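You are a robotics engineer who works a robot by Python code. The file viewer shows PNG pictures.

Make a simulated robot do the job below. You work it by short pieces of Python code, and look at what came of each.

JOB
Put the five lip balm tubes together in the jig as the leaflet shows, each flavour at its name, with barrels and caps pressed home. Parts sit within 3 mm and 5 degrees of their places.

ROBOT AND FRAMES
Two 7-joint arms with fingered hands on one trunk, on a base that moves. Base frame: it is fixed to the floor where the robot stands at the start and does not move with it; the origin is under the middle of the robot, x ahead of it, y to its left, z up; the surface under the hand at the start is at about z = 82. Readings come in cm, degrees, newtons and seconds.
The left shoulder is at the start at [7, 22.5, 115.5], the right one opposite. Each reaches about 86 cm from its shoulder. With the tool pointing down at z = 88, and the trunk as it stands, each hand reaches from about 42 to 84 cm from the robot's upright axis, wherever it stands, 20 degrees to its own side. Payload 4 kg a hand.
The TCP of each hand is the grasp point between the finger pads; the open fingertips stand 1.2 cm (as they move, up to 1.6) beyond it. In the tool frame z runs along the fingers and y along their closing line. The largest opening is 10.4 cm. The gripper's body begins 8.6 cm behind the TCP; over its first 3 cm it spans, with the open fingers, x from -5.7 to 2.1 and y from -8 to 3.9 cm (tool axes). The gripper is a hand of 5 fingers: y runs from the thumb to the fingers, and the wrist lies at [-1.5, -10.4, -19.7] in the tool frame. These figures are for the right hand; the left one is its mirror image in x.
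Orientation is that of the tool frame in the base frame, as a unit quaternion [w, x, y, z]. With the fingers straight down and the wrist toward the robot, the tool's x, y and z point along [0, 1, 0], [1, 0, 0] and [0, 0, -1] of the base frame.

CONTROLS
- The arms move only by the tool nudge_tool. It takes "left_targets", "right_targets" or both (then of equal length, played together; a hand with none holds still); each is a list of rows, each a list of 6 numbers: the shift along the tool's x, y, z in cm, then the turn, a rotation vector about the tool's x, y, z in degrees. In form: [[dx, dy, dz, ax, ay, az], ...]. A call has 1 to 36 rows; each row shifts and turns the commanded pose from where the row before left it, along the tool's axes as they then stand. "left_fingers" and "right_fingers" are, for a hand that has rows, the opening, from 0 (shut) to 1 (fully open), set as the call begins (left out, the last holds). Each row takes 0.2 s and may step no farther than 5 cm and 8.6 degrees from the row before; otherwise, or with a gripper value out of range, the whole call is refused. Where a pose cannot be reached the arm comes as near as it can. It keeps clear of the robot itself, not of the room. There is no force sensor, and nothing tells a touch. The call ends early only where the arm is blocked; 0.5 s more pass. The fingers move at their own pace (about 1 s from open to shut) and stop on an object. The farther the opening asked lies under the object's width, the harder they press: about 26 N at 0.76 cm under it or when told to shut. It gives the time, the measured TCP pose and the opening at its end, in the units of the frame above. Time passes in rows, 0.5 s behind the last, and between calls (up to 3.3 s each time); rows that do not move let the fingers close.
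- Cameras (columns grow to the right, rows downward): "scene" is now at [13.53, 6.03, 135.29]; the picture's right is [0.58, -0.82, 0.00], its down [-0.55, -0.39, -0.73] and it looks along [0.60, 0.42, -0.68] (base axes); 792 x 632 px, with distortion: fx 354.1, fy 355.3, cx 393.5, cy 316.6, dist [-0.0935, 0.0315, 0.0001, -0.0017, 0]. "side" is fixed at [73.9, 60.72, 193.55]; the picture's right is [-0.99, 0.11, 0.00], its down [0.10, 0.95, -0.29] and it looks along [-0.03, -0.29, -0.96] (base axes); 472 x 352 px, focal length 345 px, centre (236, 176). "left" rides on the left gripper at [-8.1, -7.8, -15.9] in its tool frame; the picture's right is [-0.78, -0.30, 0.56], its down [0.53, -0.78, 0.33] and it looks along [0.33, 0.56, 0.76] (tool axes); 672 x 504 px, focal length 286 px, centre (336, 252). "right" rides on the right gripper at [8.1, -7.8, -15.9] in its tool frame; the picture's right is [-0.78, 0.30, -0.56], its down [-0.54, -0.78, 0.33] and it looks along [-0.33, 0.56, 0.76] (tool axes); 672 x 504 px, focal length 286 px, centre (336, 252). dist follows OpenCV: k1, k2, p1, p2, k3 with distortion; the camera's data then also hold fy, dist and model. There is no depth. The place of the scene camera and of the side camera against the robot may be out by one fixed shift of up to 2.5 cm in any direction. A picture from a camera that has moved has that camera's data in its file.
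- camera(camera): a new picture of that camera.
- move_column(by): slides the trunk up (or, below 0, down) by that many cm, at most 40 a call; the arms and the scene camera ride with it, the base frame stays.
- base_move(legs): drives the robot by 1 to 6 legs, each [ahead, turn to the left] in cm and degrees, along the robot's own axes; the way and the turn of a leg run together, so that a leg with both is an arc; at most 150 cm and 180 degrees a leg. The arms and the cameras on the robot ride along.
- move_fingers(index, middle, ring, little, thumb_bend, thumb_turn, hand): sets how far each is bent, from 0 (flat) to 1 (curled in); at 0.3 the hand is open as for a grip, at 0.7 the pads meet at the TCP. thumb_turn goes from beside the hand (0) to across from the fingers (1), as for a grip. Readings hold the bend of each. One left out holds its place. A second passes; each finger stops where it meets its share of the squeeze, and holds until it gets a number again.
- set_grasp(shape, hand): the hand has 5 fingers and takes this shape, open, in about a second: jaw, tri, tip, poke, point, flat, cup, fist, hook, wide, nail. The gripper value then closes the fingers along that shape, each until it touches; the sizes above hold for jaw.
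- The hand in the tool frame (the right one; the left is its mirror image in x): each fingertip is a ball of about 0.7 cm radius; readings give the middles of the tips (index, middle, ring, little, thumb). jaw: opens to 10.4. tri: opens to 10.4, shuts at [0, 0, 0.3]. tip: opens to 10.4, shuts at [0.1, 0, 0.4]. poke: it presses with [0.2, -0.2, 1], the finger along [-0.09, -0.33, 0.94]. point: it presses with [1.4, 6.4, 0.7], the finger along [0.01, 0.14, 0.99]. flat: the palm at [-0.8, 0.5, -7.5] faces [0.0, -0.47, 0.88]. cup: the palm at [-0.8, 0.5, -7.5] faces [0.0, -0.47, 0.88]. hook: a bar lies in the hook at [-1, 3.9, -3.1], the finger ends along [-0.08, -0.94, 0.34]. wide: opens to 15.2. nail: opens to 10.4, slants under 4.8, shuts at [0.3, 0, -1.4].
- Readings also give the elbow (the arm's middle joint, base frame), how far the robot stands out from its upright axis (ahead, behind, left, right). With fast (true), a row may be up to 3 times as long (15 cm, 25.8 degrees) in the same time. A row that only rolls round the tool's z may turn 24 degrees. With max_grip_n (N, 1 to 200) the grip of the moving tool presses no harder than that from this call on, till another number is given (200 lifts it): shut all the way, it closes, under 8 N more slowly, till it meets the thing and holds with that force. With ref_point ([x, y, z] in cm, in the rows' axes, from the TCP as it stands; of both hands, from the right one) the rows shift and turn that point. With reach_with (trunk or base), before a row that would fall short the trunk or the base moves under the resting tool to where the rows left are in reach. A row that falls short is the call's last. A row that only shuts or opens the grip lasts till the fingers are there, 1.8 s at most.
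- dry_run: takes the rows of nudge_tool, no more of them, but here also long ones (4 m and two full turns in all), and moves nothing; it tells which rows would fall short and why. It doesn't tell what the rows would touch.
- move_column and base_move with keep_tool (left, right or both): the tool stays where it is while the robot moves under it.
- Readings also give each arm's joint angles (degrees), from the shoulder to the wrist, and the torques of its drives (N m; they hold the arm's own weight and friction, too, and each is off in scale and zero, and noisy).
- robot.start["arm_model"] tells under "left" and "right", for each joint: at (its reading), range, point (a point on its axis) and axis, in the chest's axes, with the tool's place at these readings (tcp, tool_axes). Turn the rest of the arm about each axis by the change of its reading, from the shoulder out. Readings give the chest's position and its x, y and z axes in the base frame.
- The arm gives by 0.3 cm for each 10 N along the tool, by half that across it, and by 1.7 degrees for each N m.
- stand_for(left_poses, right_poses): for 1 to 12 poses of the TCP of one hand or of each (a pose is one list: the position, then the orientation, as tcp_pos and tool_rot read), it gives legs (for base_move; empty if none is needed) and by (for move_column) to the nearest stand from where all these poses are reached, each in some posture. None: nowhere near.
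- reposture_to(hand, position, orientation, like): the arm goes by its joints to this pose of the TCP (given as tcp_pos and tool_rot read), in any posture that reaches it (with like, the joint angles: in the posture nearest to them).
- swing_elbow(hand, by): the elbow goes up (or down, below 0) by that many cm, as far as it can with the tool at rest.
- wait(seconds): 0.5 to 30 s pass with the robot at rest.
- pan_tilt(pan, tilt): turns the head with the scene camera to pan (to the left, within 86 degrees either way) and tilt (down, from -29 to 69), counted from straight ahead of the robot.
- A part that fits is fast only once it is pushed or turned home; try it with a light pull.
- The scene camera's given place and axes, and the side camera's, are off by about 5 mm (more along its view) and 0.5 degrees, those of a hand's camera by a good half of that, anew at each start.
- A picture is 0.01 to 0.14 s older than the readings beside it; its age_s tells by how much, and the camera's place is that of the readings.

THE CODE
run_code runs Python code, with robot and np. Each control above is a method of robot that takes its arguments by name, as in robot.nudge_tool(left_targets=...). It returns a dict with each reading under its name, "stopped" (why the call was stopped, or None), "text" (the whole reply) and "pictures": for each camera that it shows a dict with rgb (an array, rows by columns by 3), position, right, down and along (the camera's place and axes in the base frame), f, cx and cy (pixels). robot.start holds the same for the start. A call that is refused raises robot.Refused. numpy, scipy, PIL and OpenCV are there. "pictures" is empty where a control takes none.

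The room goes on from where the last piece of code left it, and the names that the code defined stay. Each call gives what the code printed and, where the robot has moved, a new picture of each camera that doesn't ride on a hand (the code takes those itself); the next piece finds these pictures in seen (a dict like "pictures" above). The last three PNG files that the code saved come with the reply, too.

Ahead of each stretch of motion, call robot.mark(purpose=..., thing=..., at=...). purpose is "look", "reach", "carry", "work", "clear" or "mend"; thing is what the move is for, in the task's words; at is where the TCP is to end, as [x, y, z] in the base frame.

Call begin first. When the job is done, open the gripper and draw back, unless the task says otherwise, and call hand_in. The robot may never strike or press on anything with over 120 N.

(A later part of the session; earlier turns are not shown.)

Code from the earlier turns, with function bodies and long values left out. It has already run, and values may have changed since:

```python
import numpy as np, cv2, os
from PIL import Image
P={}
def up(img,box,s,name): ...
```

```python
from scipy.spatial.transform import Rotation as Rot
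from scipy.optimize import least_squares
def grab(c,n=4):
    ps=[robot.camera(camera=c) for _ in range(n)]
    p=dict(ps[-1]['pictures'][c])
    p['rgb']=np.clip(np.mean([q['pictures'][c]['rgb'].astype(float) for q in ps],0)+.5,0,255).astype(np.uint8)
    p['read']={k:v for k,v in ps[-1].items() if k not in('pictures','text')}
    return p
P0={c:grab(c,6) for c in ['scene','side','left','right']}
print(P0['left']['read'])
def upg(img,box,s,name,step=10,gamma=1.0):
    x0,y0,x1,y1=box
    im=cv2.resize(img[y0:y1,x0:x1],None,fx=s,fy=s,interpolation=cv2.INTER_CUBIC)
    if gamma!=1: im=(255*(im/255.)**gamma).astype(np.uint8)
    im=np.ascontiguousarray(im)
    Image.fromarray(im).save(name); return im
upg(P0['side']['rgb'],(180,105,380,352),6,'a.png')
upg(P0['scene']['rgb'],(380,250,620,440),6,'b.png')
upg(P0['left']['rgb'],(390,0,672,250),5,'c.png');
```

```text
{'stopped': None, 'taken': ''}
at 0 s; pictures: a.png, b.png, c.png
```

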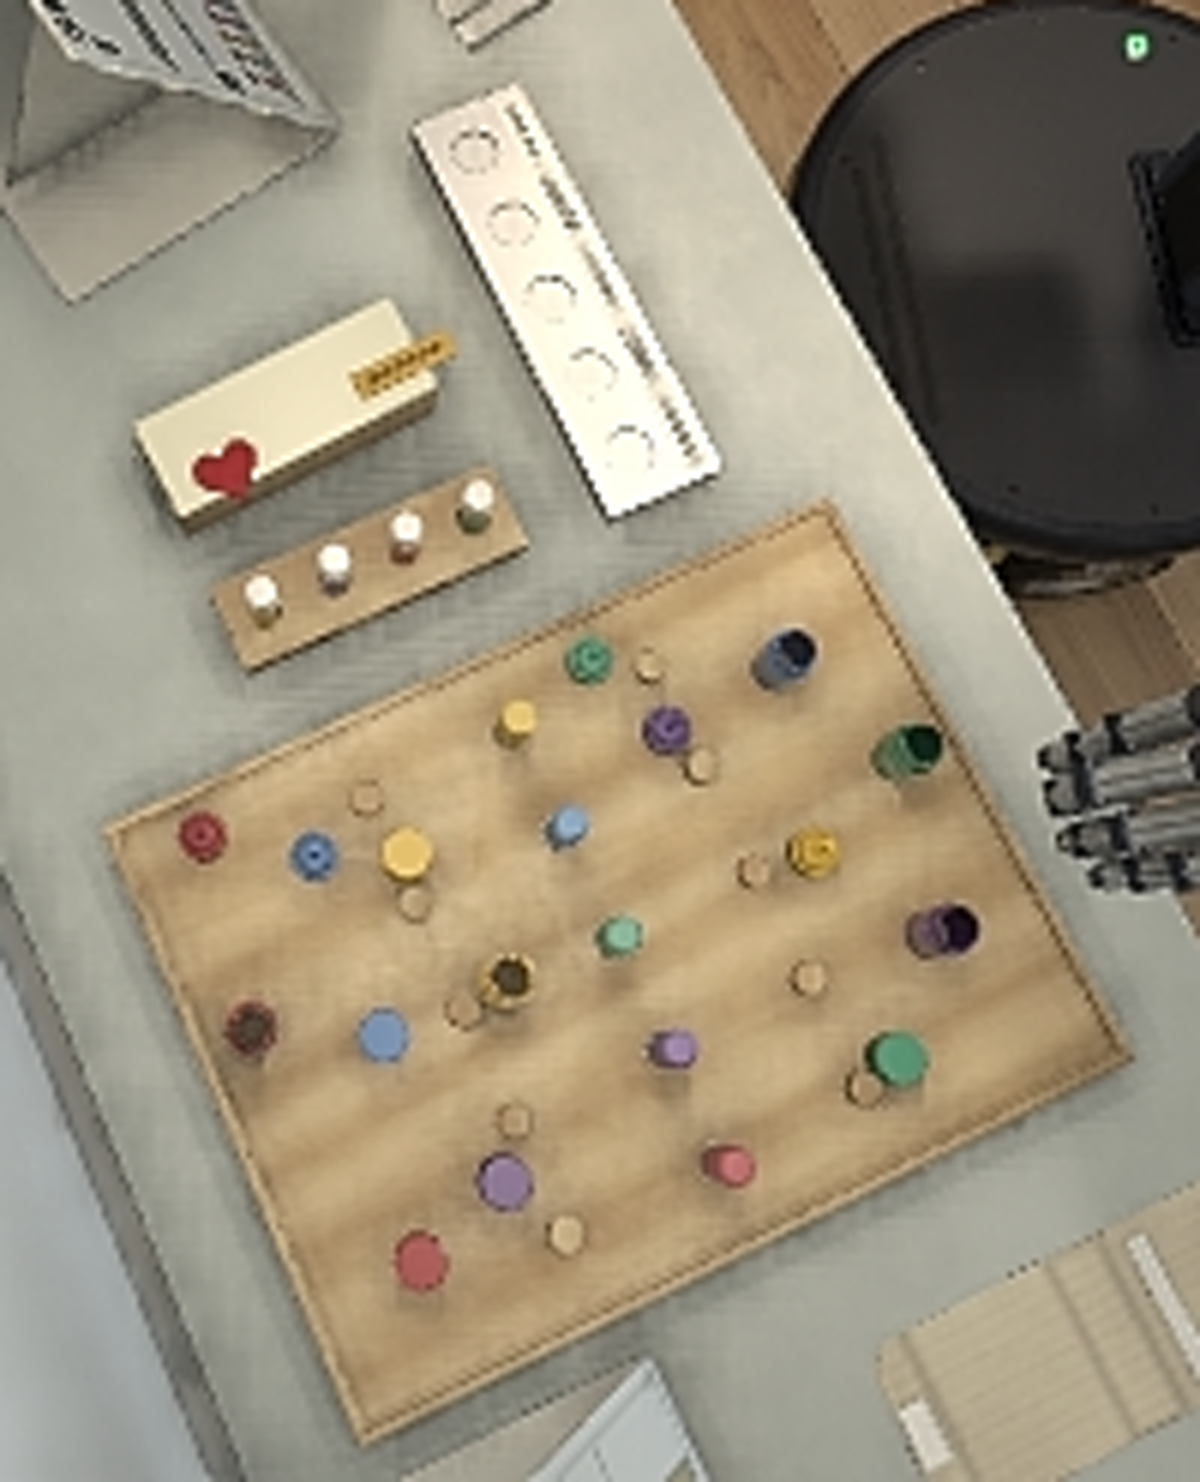

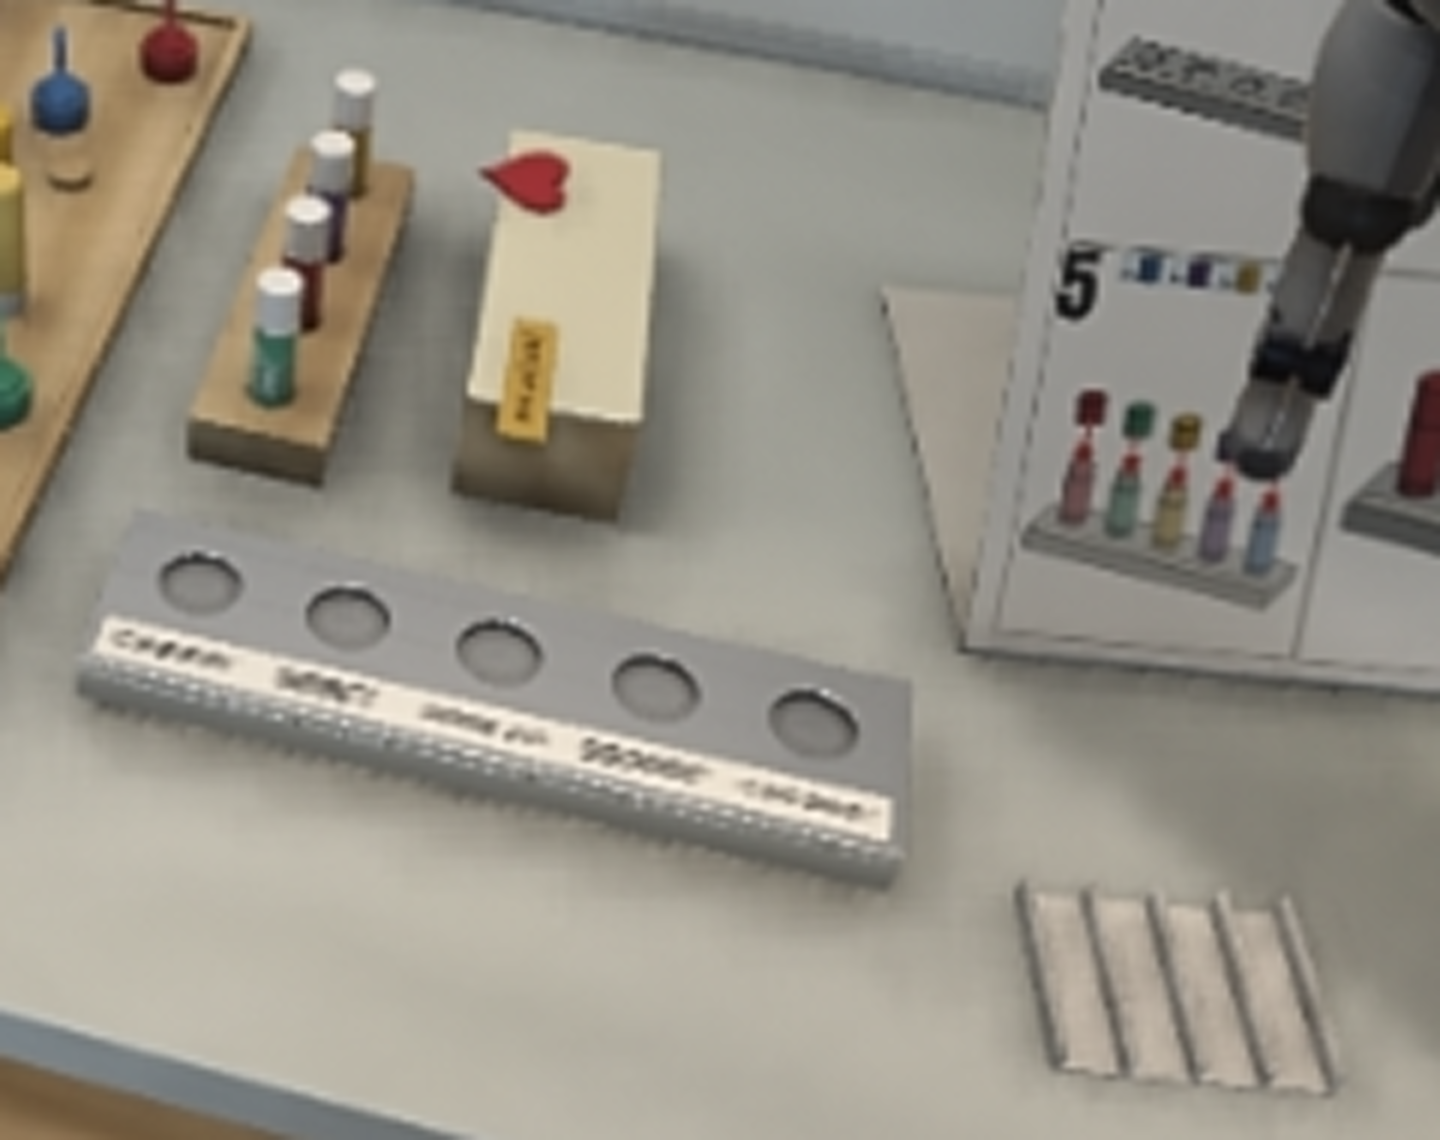

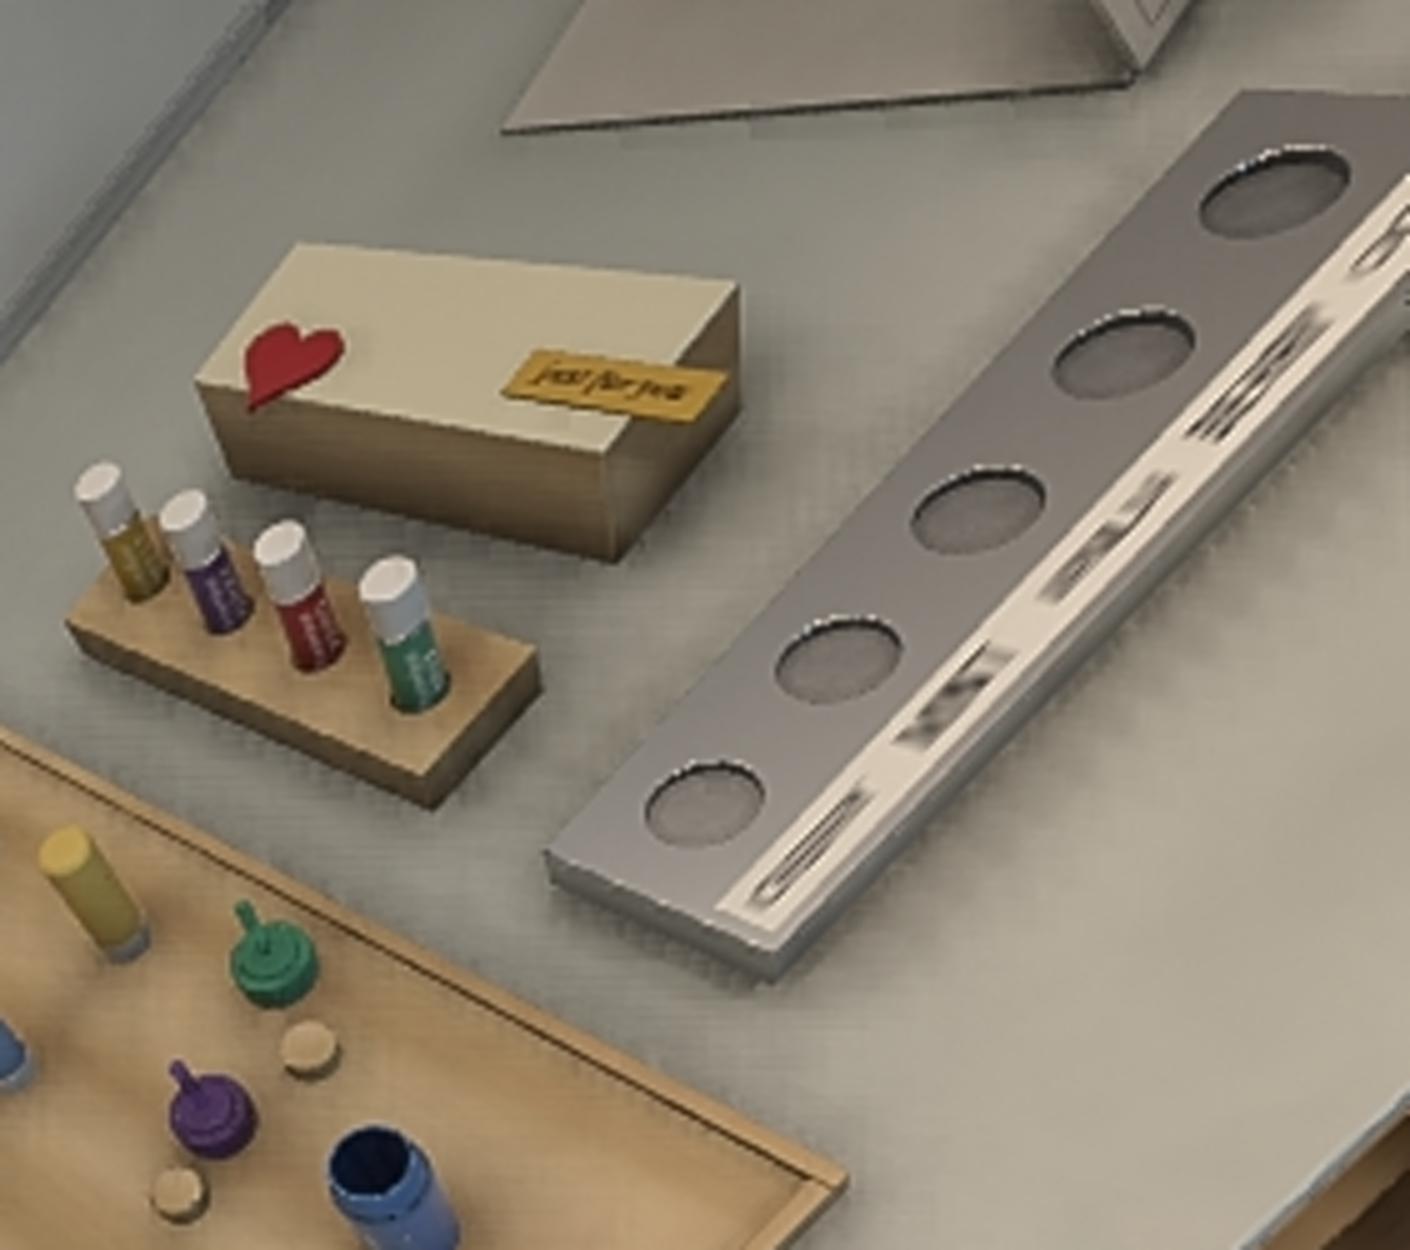

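```python
def camR(p): 
    R=np.array([p['right'],p['down'],p['along']],float).T
    u,s,vt=np.linalg.svd(R); return u@vt
def proj(p,X,d=None):
    X=np.atleast_2d(X).astype(float); R=camR(p); c=np.array(p['position'],float)
    if d is not None:
        c=c+R@d[:3]; R=R@Rot.from_rotvec(np.radians(d[3:6])).as_matrix()
    Y=(X-c)@R; x=Y[:,0]/Y[:,2]; y=Y[:,1]/Y[:,2]
    if 'dist' in p:
        k1,k2,p1,p2,k3=p['dist']; r2=x*x+y*y; g=1+k1*r2+k2*r2**2+k3*r2**3
        x,y=x*g+2*p1*x*y+p2*(r2+2*x*x), y*g+p1*(r2+2*y*y)+2*p2*x*y
    return np.c_[p['f']*x+p['cx']+PO, p.get('fy',p['f'])*y+p['cy']+PO]
PO=-0.5
def ray(p,uv,d=None):
    R=camR(p); c=np.array(p['position'],float)
    if d is not None:
        c=c+R@d[:3]; R=R@Rot.from_rotvec(np.radians(d[3:6])).as_matrix()
    x=(uv[0]-PO-p['cx'])/p['f']; y=(uv[1]-PO-p['cy'])/p.get('fy',p['f'])
    if 'dist' in p:
        q=cv2.undistortPoints(np.array([[[x,y]]],float),np.eye(3),np.array(p['dist'],float))[0,0]; x,y=q
    v=R@np.array([x,y,1.]); return c,v/np.linalg.norm(v)
def onz(p,uv,z,d=None):
    c,v=ray(p,uv,d); return c+v*(z-c[2])/v[2]
def cr(box,s,X,Y): return np.array([box[0]+(X+.5)/s-.5, box[1]+(Y+.5)/s-.5])
OBS=[]
def add(cam,box,s,dd):
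    for k,v in dd.items(): OBS.append((cam,k,cr(box,s,*v)))
add('scene',(210,220),6,dict(cap_r=(682,135),cap_p=(660,203),cap_b=(872,204),cap_y=(1001,299),cap_g=(344,488),
 st_r=(450,251),st_p=(585,276),st_g=(724,302),st_b=(869,329),st_y=(1019,359),
 ba_r=(981,88),ba_y=(798,231),ba_p=(357,533),ba_g=(547,646),ba_b=(789,616),
 sp_r=(1191,162),sp_b=(1080,210),sp_p=(858,502),sp_g=(1016,497),sp_y=(579,527),
 t_nl=(58,708),t_nr=(936,946),t_fr=(1273,200),t_fl=(626,93)))
add('left',(270,120),5,dict(cap_b=(302,395),cap_y=(495,295),cap_g=(434,1015),
 st_r=(203,795),st_p=(312,667),st_g=(424,533),st_b=(542,393),st_y=(664,251),
 ba_r=(234,237),ba_y=(343,440),ba_p=(589,1009),ba_g=(889,843),ba_b=(970,561),
 sp_r=(425,70),sp_b=(440,183),sp_g=(842,307),sp_p=(776,467),sp_y=(665,765),t_nr=(1448,577),t_fr=(449,52)))
add('side',(180,105),6,dict(cap_r=(421,1260),cap_p=(505,1182),cap_b=(383,1035),cap_y=(407,853),cap_g=(899,1058),
 st_r=(735,1166),st_p=(679,1049),st_g=(624,935),st_b=(570,823),st_y=(519,717),
 ba_r=(250,1029),ba_y=(510,977),ba_p=(958,928),ba_g=(924,745),ba_b=(796,648),
 sp_r=(201,834),sp_b=(314,855),sp_g=(592,657),sp_p=(672,727),sp_y=(820,850),
 t_nr=(828,500),t_nl=(1135,1055),t_fl=(365,1443),t_fr=(103,830),
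 h0=(630,450),h1=(590,372),h2=(551,297),h3=(513,223),h4=(475,150),j_fl=(613,518),j_nl=(720,466),j_nr=(517,85),j_fr=(413,130),b_fl=(180,517),b_fr=(135,427),b_nr=(388,299)))
add('scene',(380,250),6,dict(h0=(200,582),h1=(348,616),h2=(499,651),h3=(656,686),h4=(814,722),j_fl=(135,512),j_nl=(80,665),j_nr=(897,852),j_fr=(912,683),b_fl=(512,132),b_fr=(661,152),b_nr=(641,420),b_nl=(468,397),l_c=(883,287)))
add('left',(390,0),5,dict(h0=(705,803),h1=(839,659),h2=(979,510),h3=(1124,353),h4=(1275,192),j_fl=(546,850),j_nl=(775,950),j_fr=(1241,91),b_fl=(195,381),b_fr=(298,243),b_nr=(738,283),b_nl=(605,452),l_c=(502,130)))
add('right',(0,0),2,dict(h2=(105,600),h3=(237,619),h4=(349,635),j_fr=(418,597),j_nr=(388,724),b_fl=(210,156),b_fr=(326,207),b_nr=(257,428),b_nl=(100,391),l_c=(465,315)))
names=sorted({o[1] for o in OBS}); cams=['scene','side','left','right']
X0=np.array([onz(P0[[o for o in OBS if o[1]==n][0][0]],[o for o in OBS if o[1]==n][0][2],85) for n in names])
sig={'scene':[1.5]*3+[.5]*3,'side':[1.5]*3+[.5]*3,'left':[.25]*3+[.3]*3,'right':[.25]*3+[.3]*3}
def res(x):
    D=x[:24].reshape(4,6); X=x[24:].reshape(-1,3); r=[]
    for c,n,uv in OBS: r+=list((proj(P0[c],X[names.index(n)],D[cams.index(c)])[0]-uv)/0.4)
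    for i,c in enumerate(cams): r+=list(D[i]/np.array(sig[c]))
    return np.array(r)
s=least_squares(res,np.r_[np.zeros(24),X0.ravel()],loss='soft_l1')
D0=dict(zip(cams,s.x[:24].reshape(4,6))); X=dict(zip(names,s.x[24:].reshape(-1,3)))
np.set_printoptions(precision=2,suppress=True,linewidth=160)
for c in cams: print(c,D0[c],camR(P0[c])@D0[c][:3])
for n in names: print(n,X[n])
print(np.std(s.fun[:-24])*.4)
```

```text
scene [ 0.4  -0.25 -2.23 -0.38 -0.21 -0.25] [-0.97 -1.17  1.69]
side [ 1.15 -1.92 -1.87 -0.04 -0.27  0.37] [-1.28 -1.15  2.35]
left [-0.14 -0.18  0.07 -0.07  0.03  0.12] [0.22 0.04 0.09]
right [-0.13  0.21  0.02  0.14  0.1  -0.2 ] [-0.19 -0.02 -0.16]
b_fl [78.48 30.72 87.36]
b_fr [80.49 25.27 87.44]
b_nl [63.68 24.91 87.37]
b_nr [65.93 19.41 87.32]
ba_b [47.1  41.92 88.92]
ba_g [41.54 47.5  88.8 ]
ba_p [41.49 56.77 88.85]
ba_r [77.35 57.51 88.8 ]
ba_y [64.18 56.6  88.93]
cap_b [70.74 58.58 85.72]
cap_g [44.83 62.76 85.59]
cap_p [65.53 66.28 85.76]
cap_r [70.15 69.4  85.79]
cap_y [68.42 49.7  85.81]
h0 [53.28 29.03 84.58]
h1 [54.84 24.26 84.59]
h2 [56.34 19.52 84.62]
h3 [57.89 14.76 84.69]
h4 [59.45  9.98 84.67]
j_fl [54.85 32.68 84.51]
j_fr [62.95  7.99 84.55]
j_nl [48.44 30.41 84.23]
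j_nr [56.34  5.87 84.62]
l_c [83.93 16.08 82.73]
sp_b [73.27 49.2  87.67]
sp_g [57.44 40.5  87.42]
sp_p [53.83 44.76 87.56]
sp_r [78.94 47.42 87.81]
sp_y [47.29 52.04 87.4 ]
st_b [60.14 49.46 89.35]
st_g [58.29 55.2  89.28]
st_p [56.42 60.89 89.21]
st_r [54.56 66.58 89.2 ]
st_y [61.99 43.8  89.31]
t_fl [74.   77.57 83.41]
t_fr [84.4  46.42 83.44]
t_nl [32.28 63.9  83.67]
t_nr [42.51 32.71 83.3 ]
0.2159189079156374
at 0 s; pictures: none, as the robot has not moved
```

```python
U=np.array([0.951,0.308,0]);U/=np.linalg.norm(U);V=np.array([-U[1],U[0],0])
def uv(p): return np.array([p@U,p@V,p[2]])
for n in names: print(n,uv(X[n]))
for pt in [(668,0),(1200,945)]:
    print('edge',uv(onz(P0['side'],cr((180,105),6,*pt),82.6,D0['side'])))
for pt in [(262,592),(333,561),(406,527),(478,496)]:
    print('rack tube',uv(onz(P0['side'],cr((180,105),6,*pt),89.5,D0['side'])))
def tri(obs):
    A=np.zeros((3,3));b=np.zeros(3)
    for p,q,d in obs:
        c,v=ray(p,q,d);M=np.eye(3)-np.outer(v,v);A+=M;b+=M@c
    return np.linalg.solve(A,b)
print('leaf TL',uv(tri([(P0['scene'],cr((520,170),5,222,165),D0['scene']),(P0['right'],cr((225,0),5,507,30),D0['right'])])))
print('leaf BL',uv(tri([(P0['scene'],cr((520,170),5,103,940),D0['scene']),(P0['right'],cr((225,0),5,25,1385),D0['right'])])))
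print('leaf BR',uv(onz(P0['scene'],cr((520,170),5,1142,1035),82.7,D0['scene'])))
print('leaf2 BR',uv(onz(P0['scene'],(282,263),82.7,D0['scene'])), uv(onz(P0['scene'],(162,243),82.7,D0['scene'])))
print('rack top',uv(tri([(P0['scene'],cr((380,250),6,280,283),D0['scene']),(P0['left'],cr((390,0),5,388,580),D0['left'])])))
print('rack bottom corner',uv(tri([(P0['scene'],cr((380,250),6,190,459),D0['scene']),(P0['left'],cr((390,0),5,432,809),D0['left'])])))
print('box bottom corner',uv(tri([(P0['scene'],cr((380,250),6,454,490),D0['scene']),(P0['left'],cr((390,0),5,615,562),D0['left'])])))
for pt in [(310,150),(360,103),(412,150),(360,198)]:
    print('base',onz(P0['side'],pt,20,D0['side']),onz(P0['side'],pt,28,D0['side']))
upg(P0['side']['rgb'],(0,0,472,352),3,'a.png');
q0=[0,0.7071,0.7071,0]
poses=[list(X[n][:2])+[z]+q0 for n,z in [('cap_r',85),('ba_r',87),('sp_r',84.2),('ba_g',87),('ba_p',87),('h0',85),('h4',85),('h0',97),('h4',97)]]
print(robot.stand_for(left_poses=poses)['text'])
```

```text
b_fl [84.13  5.05 87.36]
b_fr [84.36 -0.76 87.44]
b_nl [68.26  4.08 87.37]
b_nr [68.7  -1.85 87.32]
ba_b [57.72 25.37 88.92]
ba_g [54.15 32.39 88.8 ]
ba_p [56.97 41.23 88.85]
ba_r [91.3  30.88 88.8 ]
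ba_y [78.5  34.07 88.93]
cap_b [85.35 33.94 85.72]
cap_g [61.99 45.9  85.59]
cap_p [82.76 42.87 85.76]
cap_r [88.12 44.41 85.79]
cap_y [80.41 26.2  85.81]
h0 [59.64 11.2  84.58]
h1 [59.64  6.19 84.59]
h2 [59.61  1.21 84.62]
h3 [59.62 -3.79 84.69]
h4 [59.63 -8.82 84.67]
j_fl [62.25 14.19 84.51]
j_fr [ 62.35 -11.79  84.55]
j_nl [55.46 14.   84.23]
j_nr [ 55.41 -11.77  84.62]
l_c [ 84.8  -10.57  82.73]
sp_b [84.86 24.24 87.67]
sp_g [67.12 20.83 87.42]
sp_p [65.   25.99 87.56]
sp_r [89.71 20.79 87.81]
sp_y [61.02 34.94 87.4 ]
st_b [72.46 28.52 89.35]
st_g [72.46 34.56 89.28]
st_p [72.44 40.55 89.21]
st_r [72.42 46.53 89.2 ]
st_y [72.47 22.57 89.31]
t_fl [94.3  50.99 83.41]
t_fr [94.6  18.16 83.44]
t_nl [50.4  50.85 83.67]
t_nr [50.52 18.02 83.3 ]
edge [ 44.1  -13.84  82.6 ]
edge [44.   47.65 82.6 ]
rack tube [81.86 11.08 89.5 ]
rack tube [77.79 11.11 89.5 ]
rack tube [73.51 11.03 89.5 ]
rack tube [69.32 11.08 89.5 ]
leaf TL [ 69.81  -9.2  113.53]
leaf BL [ 66.12 -13.95  82.7 ]
leaf BR [ 73.56 -55.67  82.7 ]
leaf2 BR [79.66 53.12 82.7 ] [78.39 94.29 82.7 ]
rack top [69.37 11.15 89.72]
rack bottom corner [67.34 13.54 82.39]
box bottom corner [68.39  4.03 82.6 ]
base [25.73 -3.8  20.  ] [27.87 -0.92 28.  ]
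base [ -7.44 -28.68  20.  ] [ -3.8  -24.67  28.  ]
base [-29.2    2.59  20.  ] [-24.57   5.18  28.  ]
base [ 4.6  25.59 20.  ] [ 7.69 27.14 28.  ]
legs: [[0.0, 71.6], [23.72, 0.0], [0.0, -101.6]]
by: -30.0
at 0 s; pictures: scene, side, a.png
```

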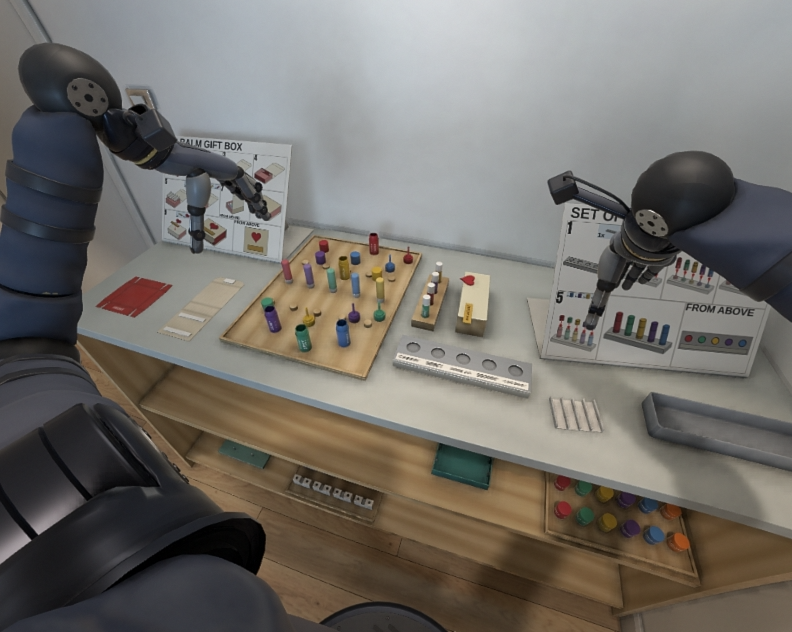

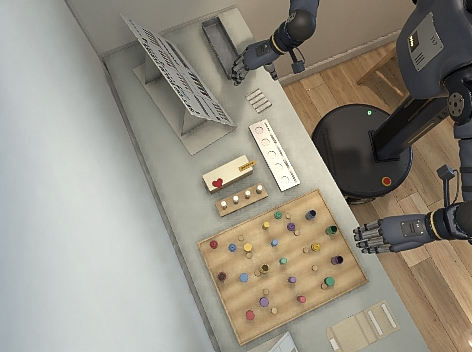

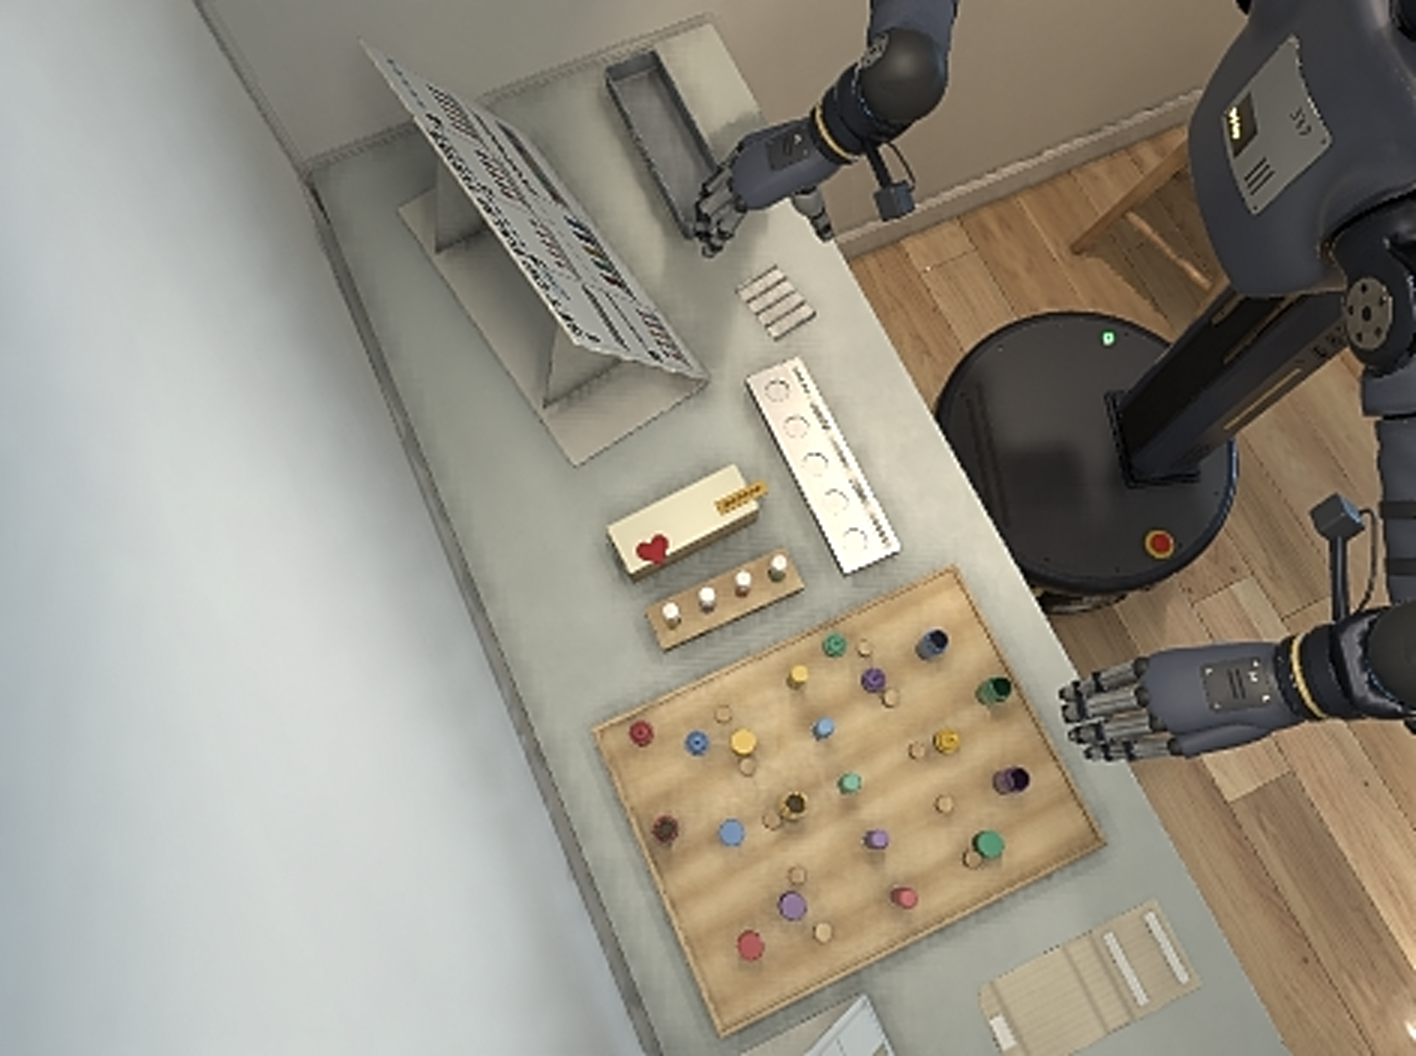

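```python
AM=robot.start['arm_model']
def rv(a,th):
    K=np.array([[0,-a[2],a[1]],[a[2],0,-a[0]],[-a[1],a[0],0]]);return np.eye(3)+np.sin(th)*K+(1-np.cos(th))*K@K
def fk(h,q):
    m=AM[h];R=np.eye(3);t=np.zeros(3);pts=[];axs=[]
    for i in range(7):
        a=np.array(m['axis'][i]);a=a/np.linalg.norm(a);p=np.array(m['point'][i])
        pts.append(R@p+t);axs.append(R@a)
        Ri=rv(a,np.radians(q[i]-m['at'][i]));t=t+R@(p-Ri@p);R=R@Ri
    return R@np.array(m['tcp'])+t,R@np.array(m['tool_axes']).T,np.array(pts),np.array(axs)
def ik(h,p,R,q0,it=60):
    rg=np.array(AM[h]['range']);q=np.array(q0,float)
    for k in range(it):
        t,Rt,pts,axs=fk(h,q)
        e=np.r_[p-t,20*Rot.from_matrix(R@Rt.T).as_rotvec()]
        if np.linalg.norm(e)<.02 and k>0:break
        J=np.r_[np.cross(axs,t-pts).T,20*axs.T]
        mar=np.minimum(q-rg[:,0],rg[:,1]-q);w=np.clip(mar/25,.03,1)
        dq=w*((J*w).T@np.linalg.solve((J*w)@(J*w).T+.3*np.eye(6),e))
        dq=np.degrees(dq);dq*=min(1,15/np.abs(dq).max())
        q=np.clip(q+dq,rg[:,0],rg[:,1])
    return q,np.linalg.norm(e),np.minimum(q-rg[:,0],rg[:,1]-q).min()
def Rz(a): return Rot.from_euler('z',a,degrees=True).as_matrix()
RD=np.array([[0,1,0],[1,0,0],[0,0,-1.]])
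def Rtool(yaw,pitch=0): return Rz(yaw)@Rot.from_euler('y',-pitch,degrees=True).as_matrix()@RD
print(np.round(fk('left',AM['left']['at'])[2],1))
def test(bx,by,hd,cz,lst,verbose=True):
    out=[]
    for n,z in lst:
        p=Rz(-hd)@(np.r_[X[n][:2],z]-[bx,by,cz])
        az=np.degrees(np.arctan2(p[1]-22.5,p[0]-7));row=[]
        for dy in (-60,-40,-20,0,20,40):
            q,e,m=ik('left',p,Rtool(az+dy),[50,30,60,90,100,-90,60])
            row.append('  -- ' if e>.1 else '%4.0f '%m)
        print('%6s z%5.1f az(base) %4.0f d %4.1f '%(n,z,az+hd,np.hypot(p[1]-22.5,p[0]-7)),''.join(row))
lst=[('cap_r',85),('ba_r',87),('sp_r',84.2),('ba_g',87),('ba_g',97),('ba_b',87),('ba_p',87),('h0',85),('h0',98),('h4',85),('h4',98)]
for cfg in [(14,0,0,115.5),(14,0,0,123),(8,14,0,115.5),(8,14,0,123)]:
    print(cfg);test(*cfg,lst)
```

```text
[[  7.   15.5   0. ]
 [  7.   22.5   0. ]
 [  6.8  31.7  -3.5]
 [  7.8  53.9 -10.2]
 [ 14.   55.   -2.3]
 [ 26.4  53.2  14.7]
 [ 29.7  53.2  10.4]]
(14, 0, 0, 115.5)
 cap_r z 85.0 az(base)   44 d 67.9    --   32   47   46   41   35 
  ba_r z 87.0 az(base)   32 d 66.3    17   39   41   40   35   28 
  sp_r z 84.2 az(base)   23 d 63.1    30   35   39   39   33   26 
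  ba_g z 87.0 az(base)   51 d 32.4     3    5    3    0    0    3 
  ba_g z 97.0 az(base)   51 d 32.4     3    3    0   --   --   -- 
  ba_b z 87.0 az(base)   37 d 32.5     4    5    3    0    1    3 
  ba_p z 87.0 az(base)   59 d 39.9     4    6   11   13    8    3 
    h0 z 85.0 az(base)   11 d 32.9     4    7    6    3    3    1 
    h0 z 98.0 az(base)   11 d 32.9     4    5    1   --   --    1 
    h4 z 85.0 az(base)  -18 d 40.4     5    8   12   15   11    0 
    h4 z 98.0 az(base)  -18 d 40.4     4    5    6    5    3    2 
(14, 0, 0, 123)
 cap_r z 85.0 az(base)   44 d 67.9    --   10   37   45   44   35 
  ba_r z 87.0 az(base)   32 d 66.3    --   35   49   50   45   39 
  sp_r z 84.2 az(base)   23 d 63.1    27   44   46   45   44   37 
  ba_g z 87.0 az(base)   51 d 32.4     5   10   10    7    8    3 
  ba_g z 97.0 az(base)   51 d 32.4     3    5    2   --   --    2 
  ba_b z 87.0 az(base)   37 d 32.5     5   10   10    8    8    4 
  ba_p z 87.0 az(base)   59 d 39.9     6   13   22   20   20    7 
    h0 z 85.0 az(base)   11 d 32.9     6   12    9   11   11   14 
    h0 z 98.0 az(base)   11 d 32.9     4    5    2   --   --    1 
    h4 z 85.0 az(base)  -18 d 40.4     7   11   10   11   11   14 
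    h4 z 98.0 az(base)  -18 d 40.4     4    6    8    7    2    1 
(8, 14, 0, 115.5)
 cap_r z 85.0 az(base)   31 d 64.2    33   37   40   39   34   27 
  ba_r z 87.0 az(base)   19 d 65.8    24   37   40   39   34   27 
  sp_r z 84.2 az(base)   10 d 64.9    28   38   41   41   36   29 
  ba_g z 87.0 az(base)   23 d 28.7     4    2   --   --   --   -- 
  ba_g z 97.0 az(base)   23 d 28.7     3   --   --   --   --   -- 
  ba_b z 87.0 az(base)   10 d 32.6     4    6    3    0    1    1 
  ba_p z 87.0 az(base)   37 d 33.4     4    6    5    2    2    3 
    h0 z 85.0 az(base)  -11 d 39.0     5    8   12   14   10    0 
    h0 z 98.0 az(base)  -11 d 39.0     4    5    6    5    3    2 
    h4 z 85.0 az(base)  -31 d 51.8     9   10   12   13   13   12 
    h4 z 98.0 az(base)  -31 d 51.8     6    9   11    9    5    2 
(8, 14, 0, 123)
 cap_r z 85.0 az(base)   31 d 64.2    17   44   49   49   45   37 
  ba_r z 87.0 az(base)   19 d 65.8    --   38   46   44   43   38 
  sp_r z 84.2 az(base)   10 d 64.9    --   38   37   35   34   32 
  ba_g z 87.0 az(base)   23 d 28.7     5    9    4    2    2    5 
  ba_g z 97.0 az(base)   23 d 28.7     4    1   --   --   --   -- 
  ba_b z 87.0 az(base)   10 d 32.6     5   10   10    8    8    9 
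  ba_p z 87.0 az(base)   37 d 33.4     5   10   12    9    9    4 
    h0 z 85.0 az(base)  -11 d 39.0     7   13   11   12   13   18 
    h0 z 98.0 az(base)  -11 d 39.0     4    6    8    7    2    1 
    h4 z 85.0 az(base)  -31 d 51.8     6    7    8    9    8    8 
    h4 z 98.0 az(base)  -31 d 51.8     7   11   15   15   11    2
at 0 s; pictures: none, as the robot has not moved
```

```python
def best(h,p,R,seeds):
    b=(-99,None)
    for s0 in seeds:
        q,e,m=ik(h,p,R,s0,40)
        if e<.1 and m>b[0]: b=(m,q)
    return b
seeds=[[50,30,60,90,100,-90,60],[0,70,53,112,79,-100,5],[20,20,20,110,40,-60,20],[20,50,40,110,80,-80,20]]
for hh in (20,30,35,40,45,50):
    row=[]
    for d in (30,34,38,42,50,60,64,68,70):
        az=25;p=np.array([7+d*np.cos(np.radians(az)),22.5+d*np.sin(np.radians(az)),-hh])
        m,q=best('left',p,Rtool(az-10),seeds);row.append('%4.0f'%m)
    print(hh,' '.join(row))
for d,hh in [(34,30),(34,40),(50,35),(66,40)]:
    az=25;p=np.array([7+d*np.cos(np.radians(az)),22.5+d*np.sin(np.radians(az)),-hh])
    m,q=best('left',p,Rtool(az-10),seeds);print(d,hh,q,fk('left',q)[2][3])
```

```text
20  -99    1    9   17   34   35   38   41   44
30  -99    5   13   20   37   47   49   51   41
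35    3   10   17   24   41   51   55   46   35
40   10   16   22   30   46   56   57   38   22
45   17   23   29   36   52   60   48   23  -99
50   26   31   37   44   51   53   35  -99  -99
34 30 [-14.28  30.86  21.42 138.8   27.05 -92.69  22.13] [  1.89  40.03 -27.54]
34 40 [-21.52  21.27  17.07 128.19  17.54 -74.03  15.23] [ -2.45  35.   -29.11]
50 35 [  7.25  47.16  -1.44 103.14  33.   -71.54  26.47] [ 11.8   46.65 -22.03]
66 40 [ 40.68  33.88 -10.29  50.3   31.46 -54.93   1.21] [ 26.47  40.58 -19.63]
at 0 s; pictures: none, as the robot has not moved
```

```python
print('table right corner',uv(onz(P0['side'],(710/3,15/3),82.6,D0['side'])),uv(onz(P0['side'],(312/3,175/3),82.6,D0['side'])))
print('leaf TL',uv(tri([(P0['scene'],cr((520,170),5,222,165),D0['scene']),(P0['right'],cr((225,0),5,507,30),D0['right']),(P0['side'],(570/3,338/3),D0['side'])])))
print('leaf TR',uv(tri([(P0['right'],cr((225,0),5,1603,800),D0['right']),(P0['side'],(360/3,38/3),D0['side'])])))
def fromuv(u,v,z): return u*U+v*V+np.array([0,0,z])
def q2R(q): return Rot.from_quat([q[1],q[2],q[3],q[0]]).as_matrix()
def R2q(R): q=Rot.from_matrix(R).as_quat();return [q[3],q[0],q[1],q[2]]
CAMT={}
for h in('left','right'):
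    Rt=q2R(robot.start[h+'_tool_rot']);CAMT[h]=(Rt.T@(P0[h]['position']-np.array(robot.start[h+'_tcp_pos'])),Rt.T@camR(P0[h]));print(h,CAMT[h])
def vcam(h,p,R):
    c=R@CAMT[h][1];return dict(position=p+R@CAMT[h][0],right=c[:,0],down=c[:,1],along=c[:,2],f=286.2,cx=336,cy=252)
for yaw,pitch,tc in [(53,45,(56,-21,91.5)),(50,40,(55,-21,90.5)),(55,35,(54,-20,90))]:
    p=fromuv(*tc);R=Rtool(yaw,pitch);c=vcam('right',p,R)
    print(yaw,pitch,p,'cam',uv(c['position']))
    print(np.round(np.c_[tuple(proj(c,np.array([np.r_[X['h%d'%i][:2],z] for i in range(5)])) for z in (84.5,92,98))]))
    for s0 in [AM['right']['at'],[10,45,20,100,40,-30,20],[10,45,-20,100,-60,30,-20]]:
        q,e,m=ik('right',p-[13,0,128],R,s0,100);print(q,round(e,2),round(m),'elbow',uv(fk('right',q)[2][3]+[13,0,128]))
```

```text
table right corner [ 43.51 -62.97  82.6 ] [100.2  -61.37  82.6 ]
leaf TL [ 80.9  -11.46 109.07]
leaf TR [ 87.75 -52.23 109.21]
left (array([ -7.87,  -7.96, -15.97]), array([[-0.78,  0.54,  0.33],
       [-0.3 , -0.78,  0.56],
       [ 0.56,  0.33,  0.76]]))
right (array([  8.14,  -7.88, -15.89]), array([[-0.78, -0.53, -0.33],
       [ 0.3 , -0.78,  0.56],
       [-0.56,  0.33,  0.76]]))
53 45 [59.75 -2.72 91.5 ] cam [ 37.57 -23.99  97.16]
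[[ 93. 156. 126.  98. 154.  49.]
 [117. 180. 153. 121. 183.  71.]
 [143. 207. 181. 146. 214.  94.]
 [172. 237. 213. 174. 249. 120.]
 [204. 269. 248. 204. 287. 149.]]
[  17.71   43.53  -56.68  107.47 -164.     -1.05 -157.6 ] 0.01 0 elbow [ 13.7  -50.73 104.45]
[ 18.48  43.89 -57.74 107.45  44.69   1.43  -5.81] 0.0 37 elbow [ 13.89 -50.94 104.67]
[ 16.82  43.1  -55.46 107.46 -27.76   1.15  65.62] 0.01 37 elbow [ 13.48 -50.48 104.19]
50 40 [58.79 -3.03 90.5 ] cam [ 36.91 -22.72  97.61]
[[100. 131. 131.  70. 158.  15.]
 [126. 158. 160.  96. 190.  41.]
 [154. 186. 191. 124. 223.  68.]
 [184. 217. 224. 154. 260.  98.]
 [217. 250. 261. 187. 300. 130.]]
[  13.56   42.32  -52.9   111.04 -163.99    7.91 -159.81] 0.0 0 elbow [ 12.39 -49.81 103.52]
[  7.88  38.56 -44.92 111.03  44.06 -11.05 -12.07] 0.01 33 elbow [ 10.89 -47.67 101.76]
[ 20.23  45.41 -61.81 111.03 -23.6   -8.32  64.  ] 0.0 33 elbow [ 14.09 -51.65 105.41]
55 35 [57.54 -2.39 90.  ] cam [ 36.67 -22.88  98.5 ]
[[152. 132. 181.  75. 207.  24.]
 [173. 157. 205. 100. 234.  48.]
 [196. 184. 231. 126. 263.  73.]
 [221. 214. 260. 156. 295. 102.]
 [249. 246. 292. 188. 332. 134.]]
[  24.67   46.19  -65.12  111.95 -163.99   10.2  -153.45] 0.0 0 elbow [ 15.45 -52.39 106.4 ]
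[ 12.09  40.17 -48.39 111.96  50.01 -16.94 -15.65] 0.02 32 elbow [ 12.32 -48.85 102.68]
[ 32.9   48.19 -75.54 111.94 -15.69 -10.17  62.65] 0.0 32 elbow [ 17.41 -53.82 108.59]
at 0 s; pictures: none, as the robot has not moved
```

```python
from scipy.spatial.transform import Slerp
CMD={h:[np.array(robot.start[h+'_tcp_pos'],float),RD.copy()] for h in('left','right')}
LAST=dict(robot.start); LOG=[]
def show(r,h='left'):
    global LAST
    LAST=r
    p=np.array(r[h+'_tcp_pos']);R=q2R(r[h+'_tool_rot'])
    LOG.append((h,CMD[h][0].copy(),CMD[h][1].copy(),{k:v for k,v in r.items() if k not in('pictures','text')}))
    print('t',r['time'],'stopped',r['stopped'],'| pos',p,'meas-cmd',p-CMD[h][0],'rot',np.degrees(Rot.from_matrix(R@CMD[h][1].T).as_rotvec()),'w',r[h+'_grip_width'])
    print('   q',r[h+'_joint angles'],'elbow',r[h+'_elbow'],'chest',r['chest position'])
def path(h,wps,vmax=20.,amax=40.,wmax=38.,start=None):
    # wps: (pos, R or None, corner radius, speed on the leg to it)
    p0,R0=start or CMD[h]
    ps=[np.array(p0,float)];Rs=[R0];rad=[0];vs=[]
    for w in wps:
        w=list(w)+[None]*(4-len(w))
        ps.append(np.array(w[0],float));Rs.append(Rs[-1] if w[1] is None else w[1]);rad.append(w[2] or 0);vs.append(w[3] or vmax)
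    n=len(wps);L=[max(np.linalg.norm(ps[i+1]-ps[i]),1e-6) for i in range(n)]
    cut=[0]+[min(rad[i],L[i-1]*(.5 if i>1 and rad[i-1] else .999),L[i]*(.5 if i<n-1 and rad[i+1] else .999)) for i in range(1,n)]+[0]
    T=[];Q=[]
    lin=lambda t:ps[min(int(t),n-1)]+(t-min(int(t),n-1))*(ps[min(int(t),n-1)+1]-ps[min(int(t),n-1)])
    for i in range(n):
        a=i+cut[i]/L[i];b=i+1-cut[i+1]/L[i]
        for t in np.linspace(a,b,60,endpoint=(i==n-1)):T.append(t);Q.append(lin(t))
        if i<n-1 and cut[i+1]>0:
            c=i+1+cut[i+1]/L[i+1]
            for s_ in np.linspace(0,1,40,endpoint=False):
                T.append((1-s_)**2*b+2*s_*(1-s_)*(i+1)+s_**2*c);Q.append((1-s_)**2*lin(b)+2*s_*(1-s_)*ps[i+1]+s_**2*lin(c))
    T=np.clip(T,0,n);Q=np.array(Q);sl=Slerp(np.arange(n+1),Rot.from_matrix(Rs));RR=sl(T)
    ds=np.linalg.norm(np.diff(Q,axis=0),axis=1);da=np.degrees((RR[:-1].inv()*RR[1:]).magnitude())
    dl=np.maximum(np.maximum(ds,da*vmax/wmax),1e-9)
    v=np.array([vs[min(int(t),n-1)] for t in T],float);v[0]=v[-1]=0
    for i in range(1,len(v)):v[i]=min(v[i],np.sqrt(v[i-1]**2+2*amax*dl[i-1]))
    for i in range(len(v)-2,-1,-1):v[i]=min(v[i],np.sqrt(v[i+1]**2+2*amax*dl[i]))
    tt=np.r_[0,np.cumsum(2*dl/np.maximum(v[1:]+v[:-1],1e-6))];N=max(1,int(np.ceil(tt[-1]/.2)))
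    ts=np.linspace(0,tt[-1],N+1)[1:]
    return [(np.array([np.interp(t,tt,Q[:,k]) for k in range(3)]),sl(np.clip(np.interp(t,tt,T),0,n)).as_matrix()) for t in ts]
def torows(h,poses):
    p,R=CMD[h];rows=[]
    for p1,R1 in poses:
        rows.append([float(x) for x in np.r_[R.T@(p1-p),np.degrees(Rot.from_matrix(R.T@R1).as_rotvec())]]);p,R=p1,R1
    return rows
def go(h,wps,fingers=None,hold=0,tail=0,dry=False,grip=None,**kw):
    poses=[tuple(CMD[h])]*hold+(path(h,wps,**kw) if wps else []);poses+=poses[-1:]*tail
    rows=torows(h,poses);a={h+'_targets':rows}
    if dry:
        print(len(rows),robot.dry_run(**a)['text']);return
    if fingers is not None:a[h+'_fingers']=float(fingers)
    if grip is not None:a['max_grip_n']=grip
    r=robot.nudge_tool(**a);CMD[h]=[poses[-1][0].copy(),poses[-1][1].copy()];show(r,h)
    if r['stopped']: print(r['text'])
    return r
robot.mark(purpose='reach',thing='stand for the tray and the jig',at=[36.8,51.7,110.5])
r=robot.move_column(by=12.5,keep_tool='both');show(r,'left');show(r,'right')
RP=(fromuv(56,-20,91.5)-[13,0,0],Rtool(49,43))
go('right',[RP],dry=True)
```

```text
t 2.4 stopped None | pos [ 36.91  51.76 110.29] meas-cmd [ 0.11  0.09 -0.17] rot [0.08 0.08 0.  ] w 10.39
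   q [-11.1, 51.0, 52.0, 118.0, 66.5, -98.9, -4.3] elbow [4.34, 48.95, 108.41] chest [0.03, -0.02, 128.02]
t 2.4 stopped None | pos [ 60.91   2.58 104.36] meas-cmd [-0.09  0.03 -0.08] rot [0.   0.   0.08] w 10.35
   q [84.0, 12.9, -88.8, 85.7, -131.6, 79.2, -103.6] elbow [39.58, -27.82, 124.68] chest [0.03, -0.02, 128.02]
11 right hand would fall short: row 6, 7, 8, 9, 10, 11 (row 6: joint 5 at its end (1 is at the shoulder); short by 2.3 cm and 8.0 degrees; another posture of the arm reaches the last pose; with reach_with the robot looks for a place from which the rows are in reach)
right fingertips at the last pose, as now bent (base frame): [[48.9, 2.0, 95.3], [50.3, 1.0, 95.2], [51.4, -0.3, 95.5], [51.5, -2.4, 96.8], [43.7, -4.9, 87.3]]
at 2 s; pictures: scene, side
```

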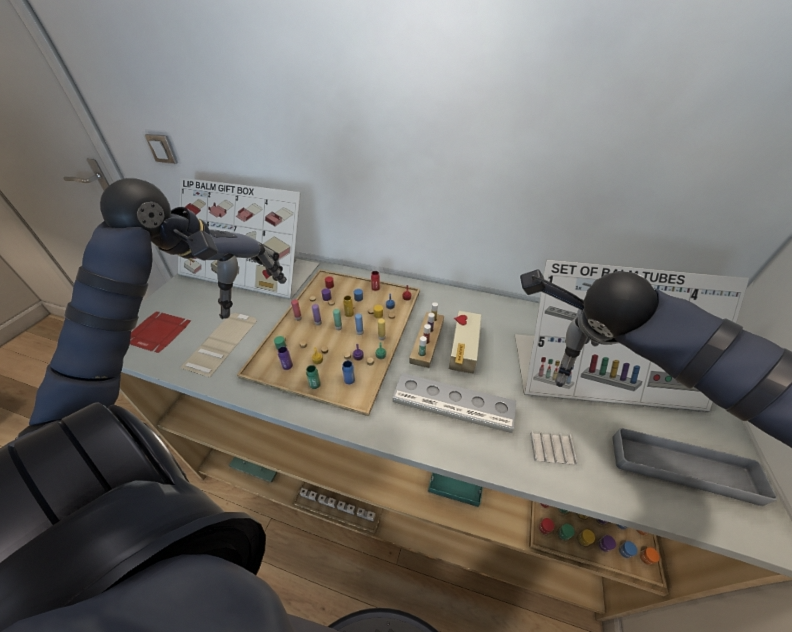

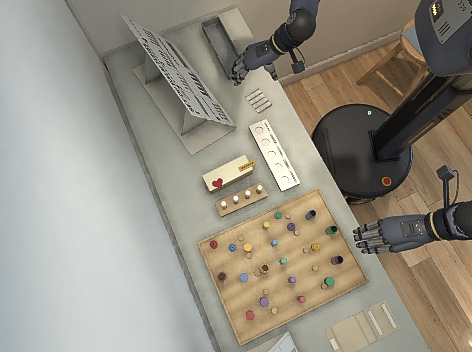

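```python
from scipy.optimize import minimize
from scipy import ndimage as ndi
mask=np.zeros((504,672),np.uint8)
cv2.fillPoly(mask,[(np.array([(685,440),(760,410),(860,380),(960,420),(1150,560),(1260,635),(1344,620),(1344,1008),(1085,1008),(1085,920),(940,740),(915,700),(770,770),(700,780),(680,810),(620,835),(580,820),(590,780),(695,700),(720,640),(800,560),(720,500)])/2).astype(np.int32)],1)
free=np.pad(1-mask,1);SD=ndi.distance_transform_edt(free)-ndi.distance_transform_edt(1-free);SD=SD[1:-1,1:-1]
JP=np.array([np.r_[X['h%d'%i][:2],z] for i in (0,2,4) for z in (84,94)])
HB=np.array([[0.6,5.9,.3],[-4.3,5.8,-1.9],[-2.8,6,0],[0,-6,.2],[0,-5,-8],[-4,4,-7],[1,4,-7],[-1.5,-4,-12],[8.1,-7.8,-15.9],[-1.5,-10.4,-19.7]])
LV=[]
for i in (2,4):
  for z in (85,92,98):
    p=np.r_[X['h%d'%i][:2],z];R=Rtool(-10)
    LV+=[p+R@(b*[-1,1,1]*([1,.5,1] if k<4 else 1)) for k,b in enumerate(HB)]
LV=np.array(LV);CH=np.array([13,0,128.]);rgR=np.array(AM['right']['range']);qR=np.array(LAST['right_joint angles'])
def cost(q,vb=False):
    t,R,pts,_=fk('right',q);t=t+CH;pts=pts+CH;c=vcam('right',t,R)
    pen=lambda x:np.sum(np.maximum(0,x)**2)
    Y=(JP-c['position'])@camR(c)
    if Y[:,2].min()<3:return 1e6-Y[:,2].min()*1e3
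    px=proj(c,JP);pc=np.clip(px,0,[671,503]);sd=ndi.map_coordinates(SD,[pc[:,1],pc[:,0]],order=1)-np.linalg.norm(px-pc,axis=1)
    B=t+HB@R.T;Bu=np.array([uv(b) for b in B]);dl=np.linalg.norm(B[:,None]-LV[None],axis=2).min()
    mar=np.minimum(q-rgR[:,0],rgR[:,1]-q)
    d=c['position']-np.r_[X['h2'][:2],88];el=np.degrees(np.arcsin(d[2]/np.linalg.norm(d)));az=np.degrees(np.arctan2(d@V,d@U))%360
    J=.05*pen(25-sd)+3*pen(12-dl)+3*pen(87-B[:4,2])+3*pen(91-B[4:,2])+pen(Bu[:,0]-63)+.3*pen(14-mar)+pen(-50-uv(pts[3])[1])+Y[:,2].mean()+.5*max(el,15)+.1*pen(az-232)+.03*pen(215-az)+pen(36-Bu[:,0])+.0005*np.sum((q-qR)**2)
    if vb:print('J',round(J,1),'q',q,'tcp',uv(t),'cam',uv(c['position']),'el,az',round(el),round(az),'dl',round(dl,1),'elbow',uv(pts[3]),'\n',np.round(px).ravel(),'\n',R)
    return J
rng=np.random.default_rng(0);sols=[]
for k in range(8):
    s=minimize(cost,np.clip(qR+rng.normal(0,18,7),rgR[:,0],rgR[:,1]),method='BFGS',options=dict(maxiter=120));sols.append((s.fun,s.x))
sols.sort(key=lambda a:a[0])
for f,q in sols[:4]:cost(q,True)
```

```text
J 61.4 q [  91.89   28.84  -78.9   129.67 -135.22   74.66 -157.72] tcp [ 58.11 -16.52 119.65] cam [ 39.65 -14.01 125.44] el,az 56 217 dl 11.8 elbow [ 36.06 -50.29 129.38] 
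 [ 32.  46.  96.  24.  28. 133.  93. 118.  25. 222.  90. 217.] 
 [[-0.7   0.31  0.64]
 [ 0.33  0.94 -0.09]
 [-0.63  0.14 -0.76]]
J 68.2 q [ 104.06   29.    -83.3   122.03 -122.82   44.09 -142.19] tcp [ 58.24  -7.85 126.7 ] cam [ 40.49 -11.69 133.84] el,az 63 214 dl 11.8 elbow [ 35.14 -50.06 135.48] 
 [ 24. 312.  66. 278.  24. 387.  70. 356.  24. 479.  76. 453.] 
 [[-0.88  0.22  0.43]
 [ 0.39  0.85  0.35]
 [-0.29  0.47 -0.83]]
J 235.2 q [  83.62   13.37  -84.28  123.24 -114.91   95.99 -125.35] tcp [ 47.08 -12.51 106.37] cam [ 38.81  -4.23 121.99] el,az 58 195 dl 5.0 elbow [ 41.12 -42.99 124.59] 
 [247.  68. 279.  21. 276. 145. 313. 121. 302. 212. 342. 206.] 
 [[-0.75  0.65 -0.06]
 [ 0.63  0.69 -0.36]
 [-0.2  -0.3  -0.93]]
J 274.3 q [  89.98  -13.67  -81.23  107.34 -131.94   74.77 -104.84] tcp [ 49.81  13.6  116.32] cam [ 37.12  12.34 131.09] el,az 60 154 dl 7.5 elbow [ 45.12 -28.08 128.31] 
 [283. 376. 309. 357. 319. 430. 353. 419. 359. 490. 402. 489.] 
 [[-0.79  0.62  0.03]
 [ 0.6   0.76  0.25]
 [ 0.14  0.22 -0.97]]
at 2 s; pictures: none, as the robot has not moved
```

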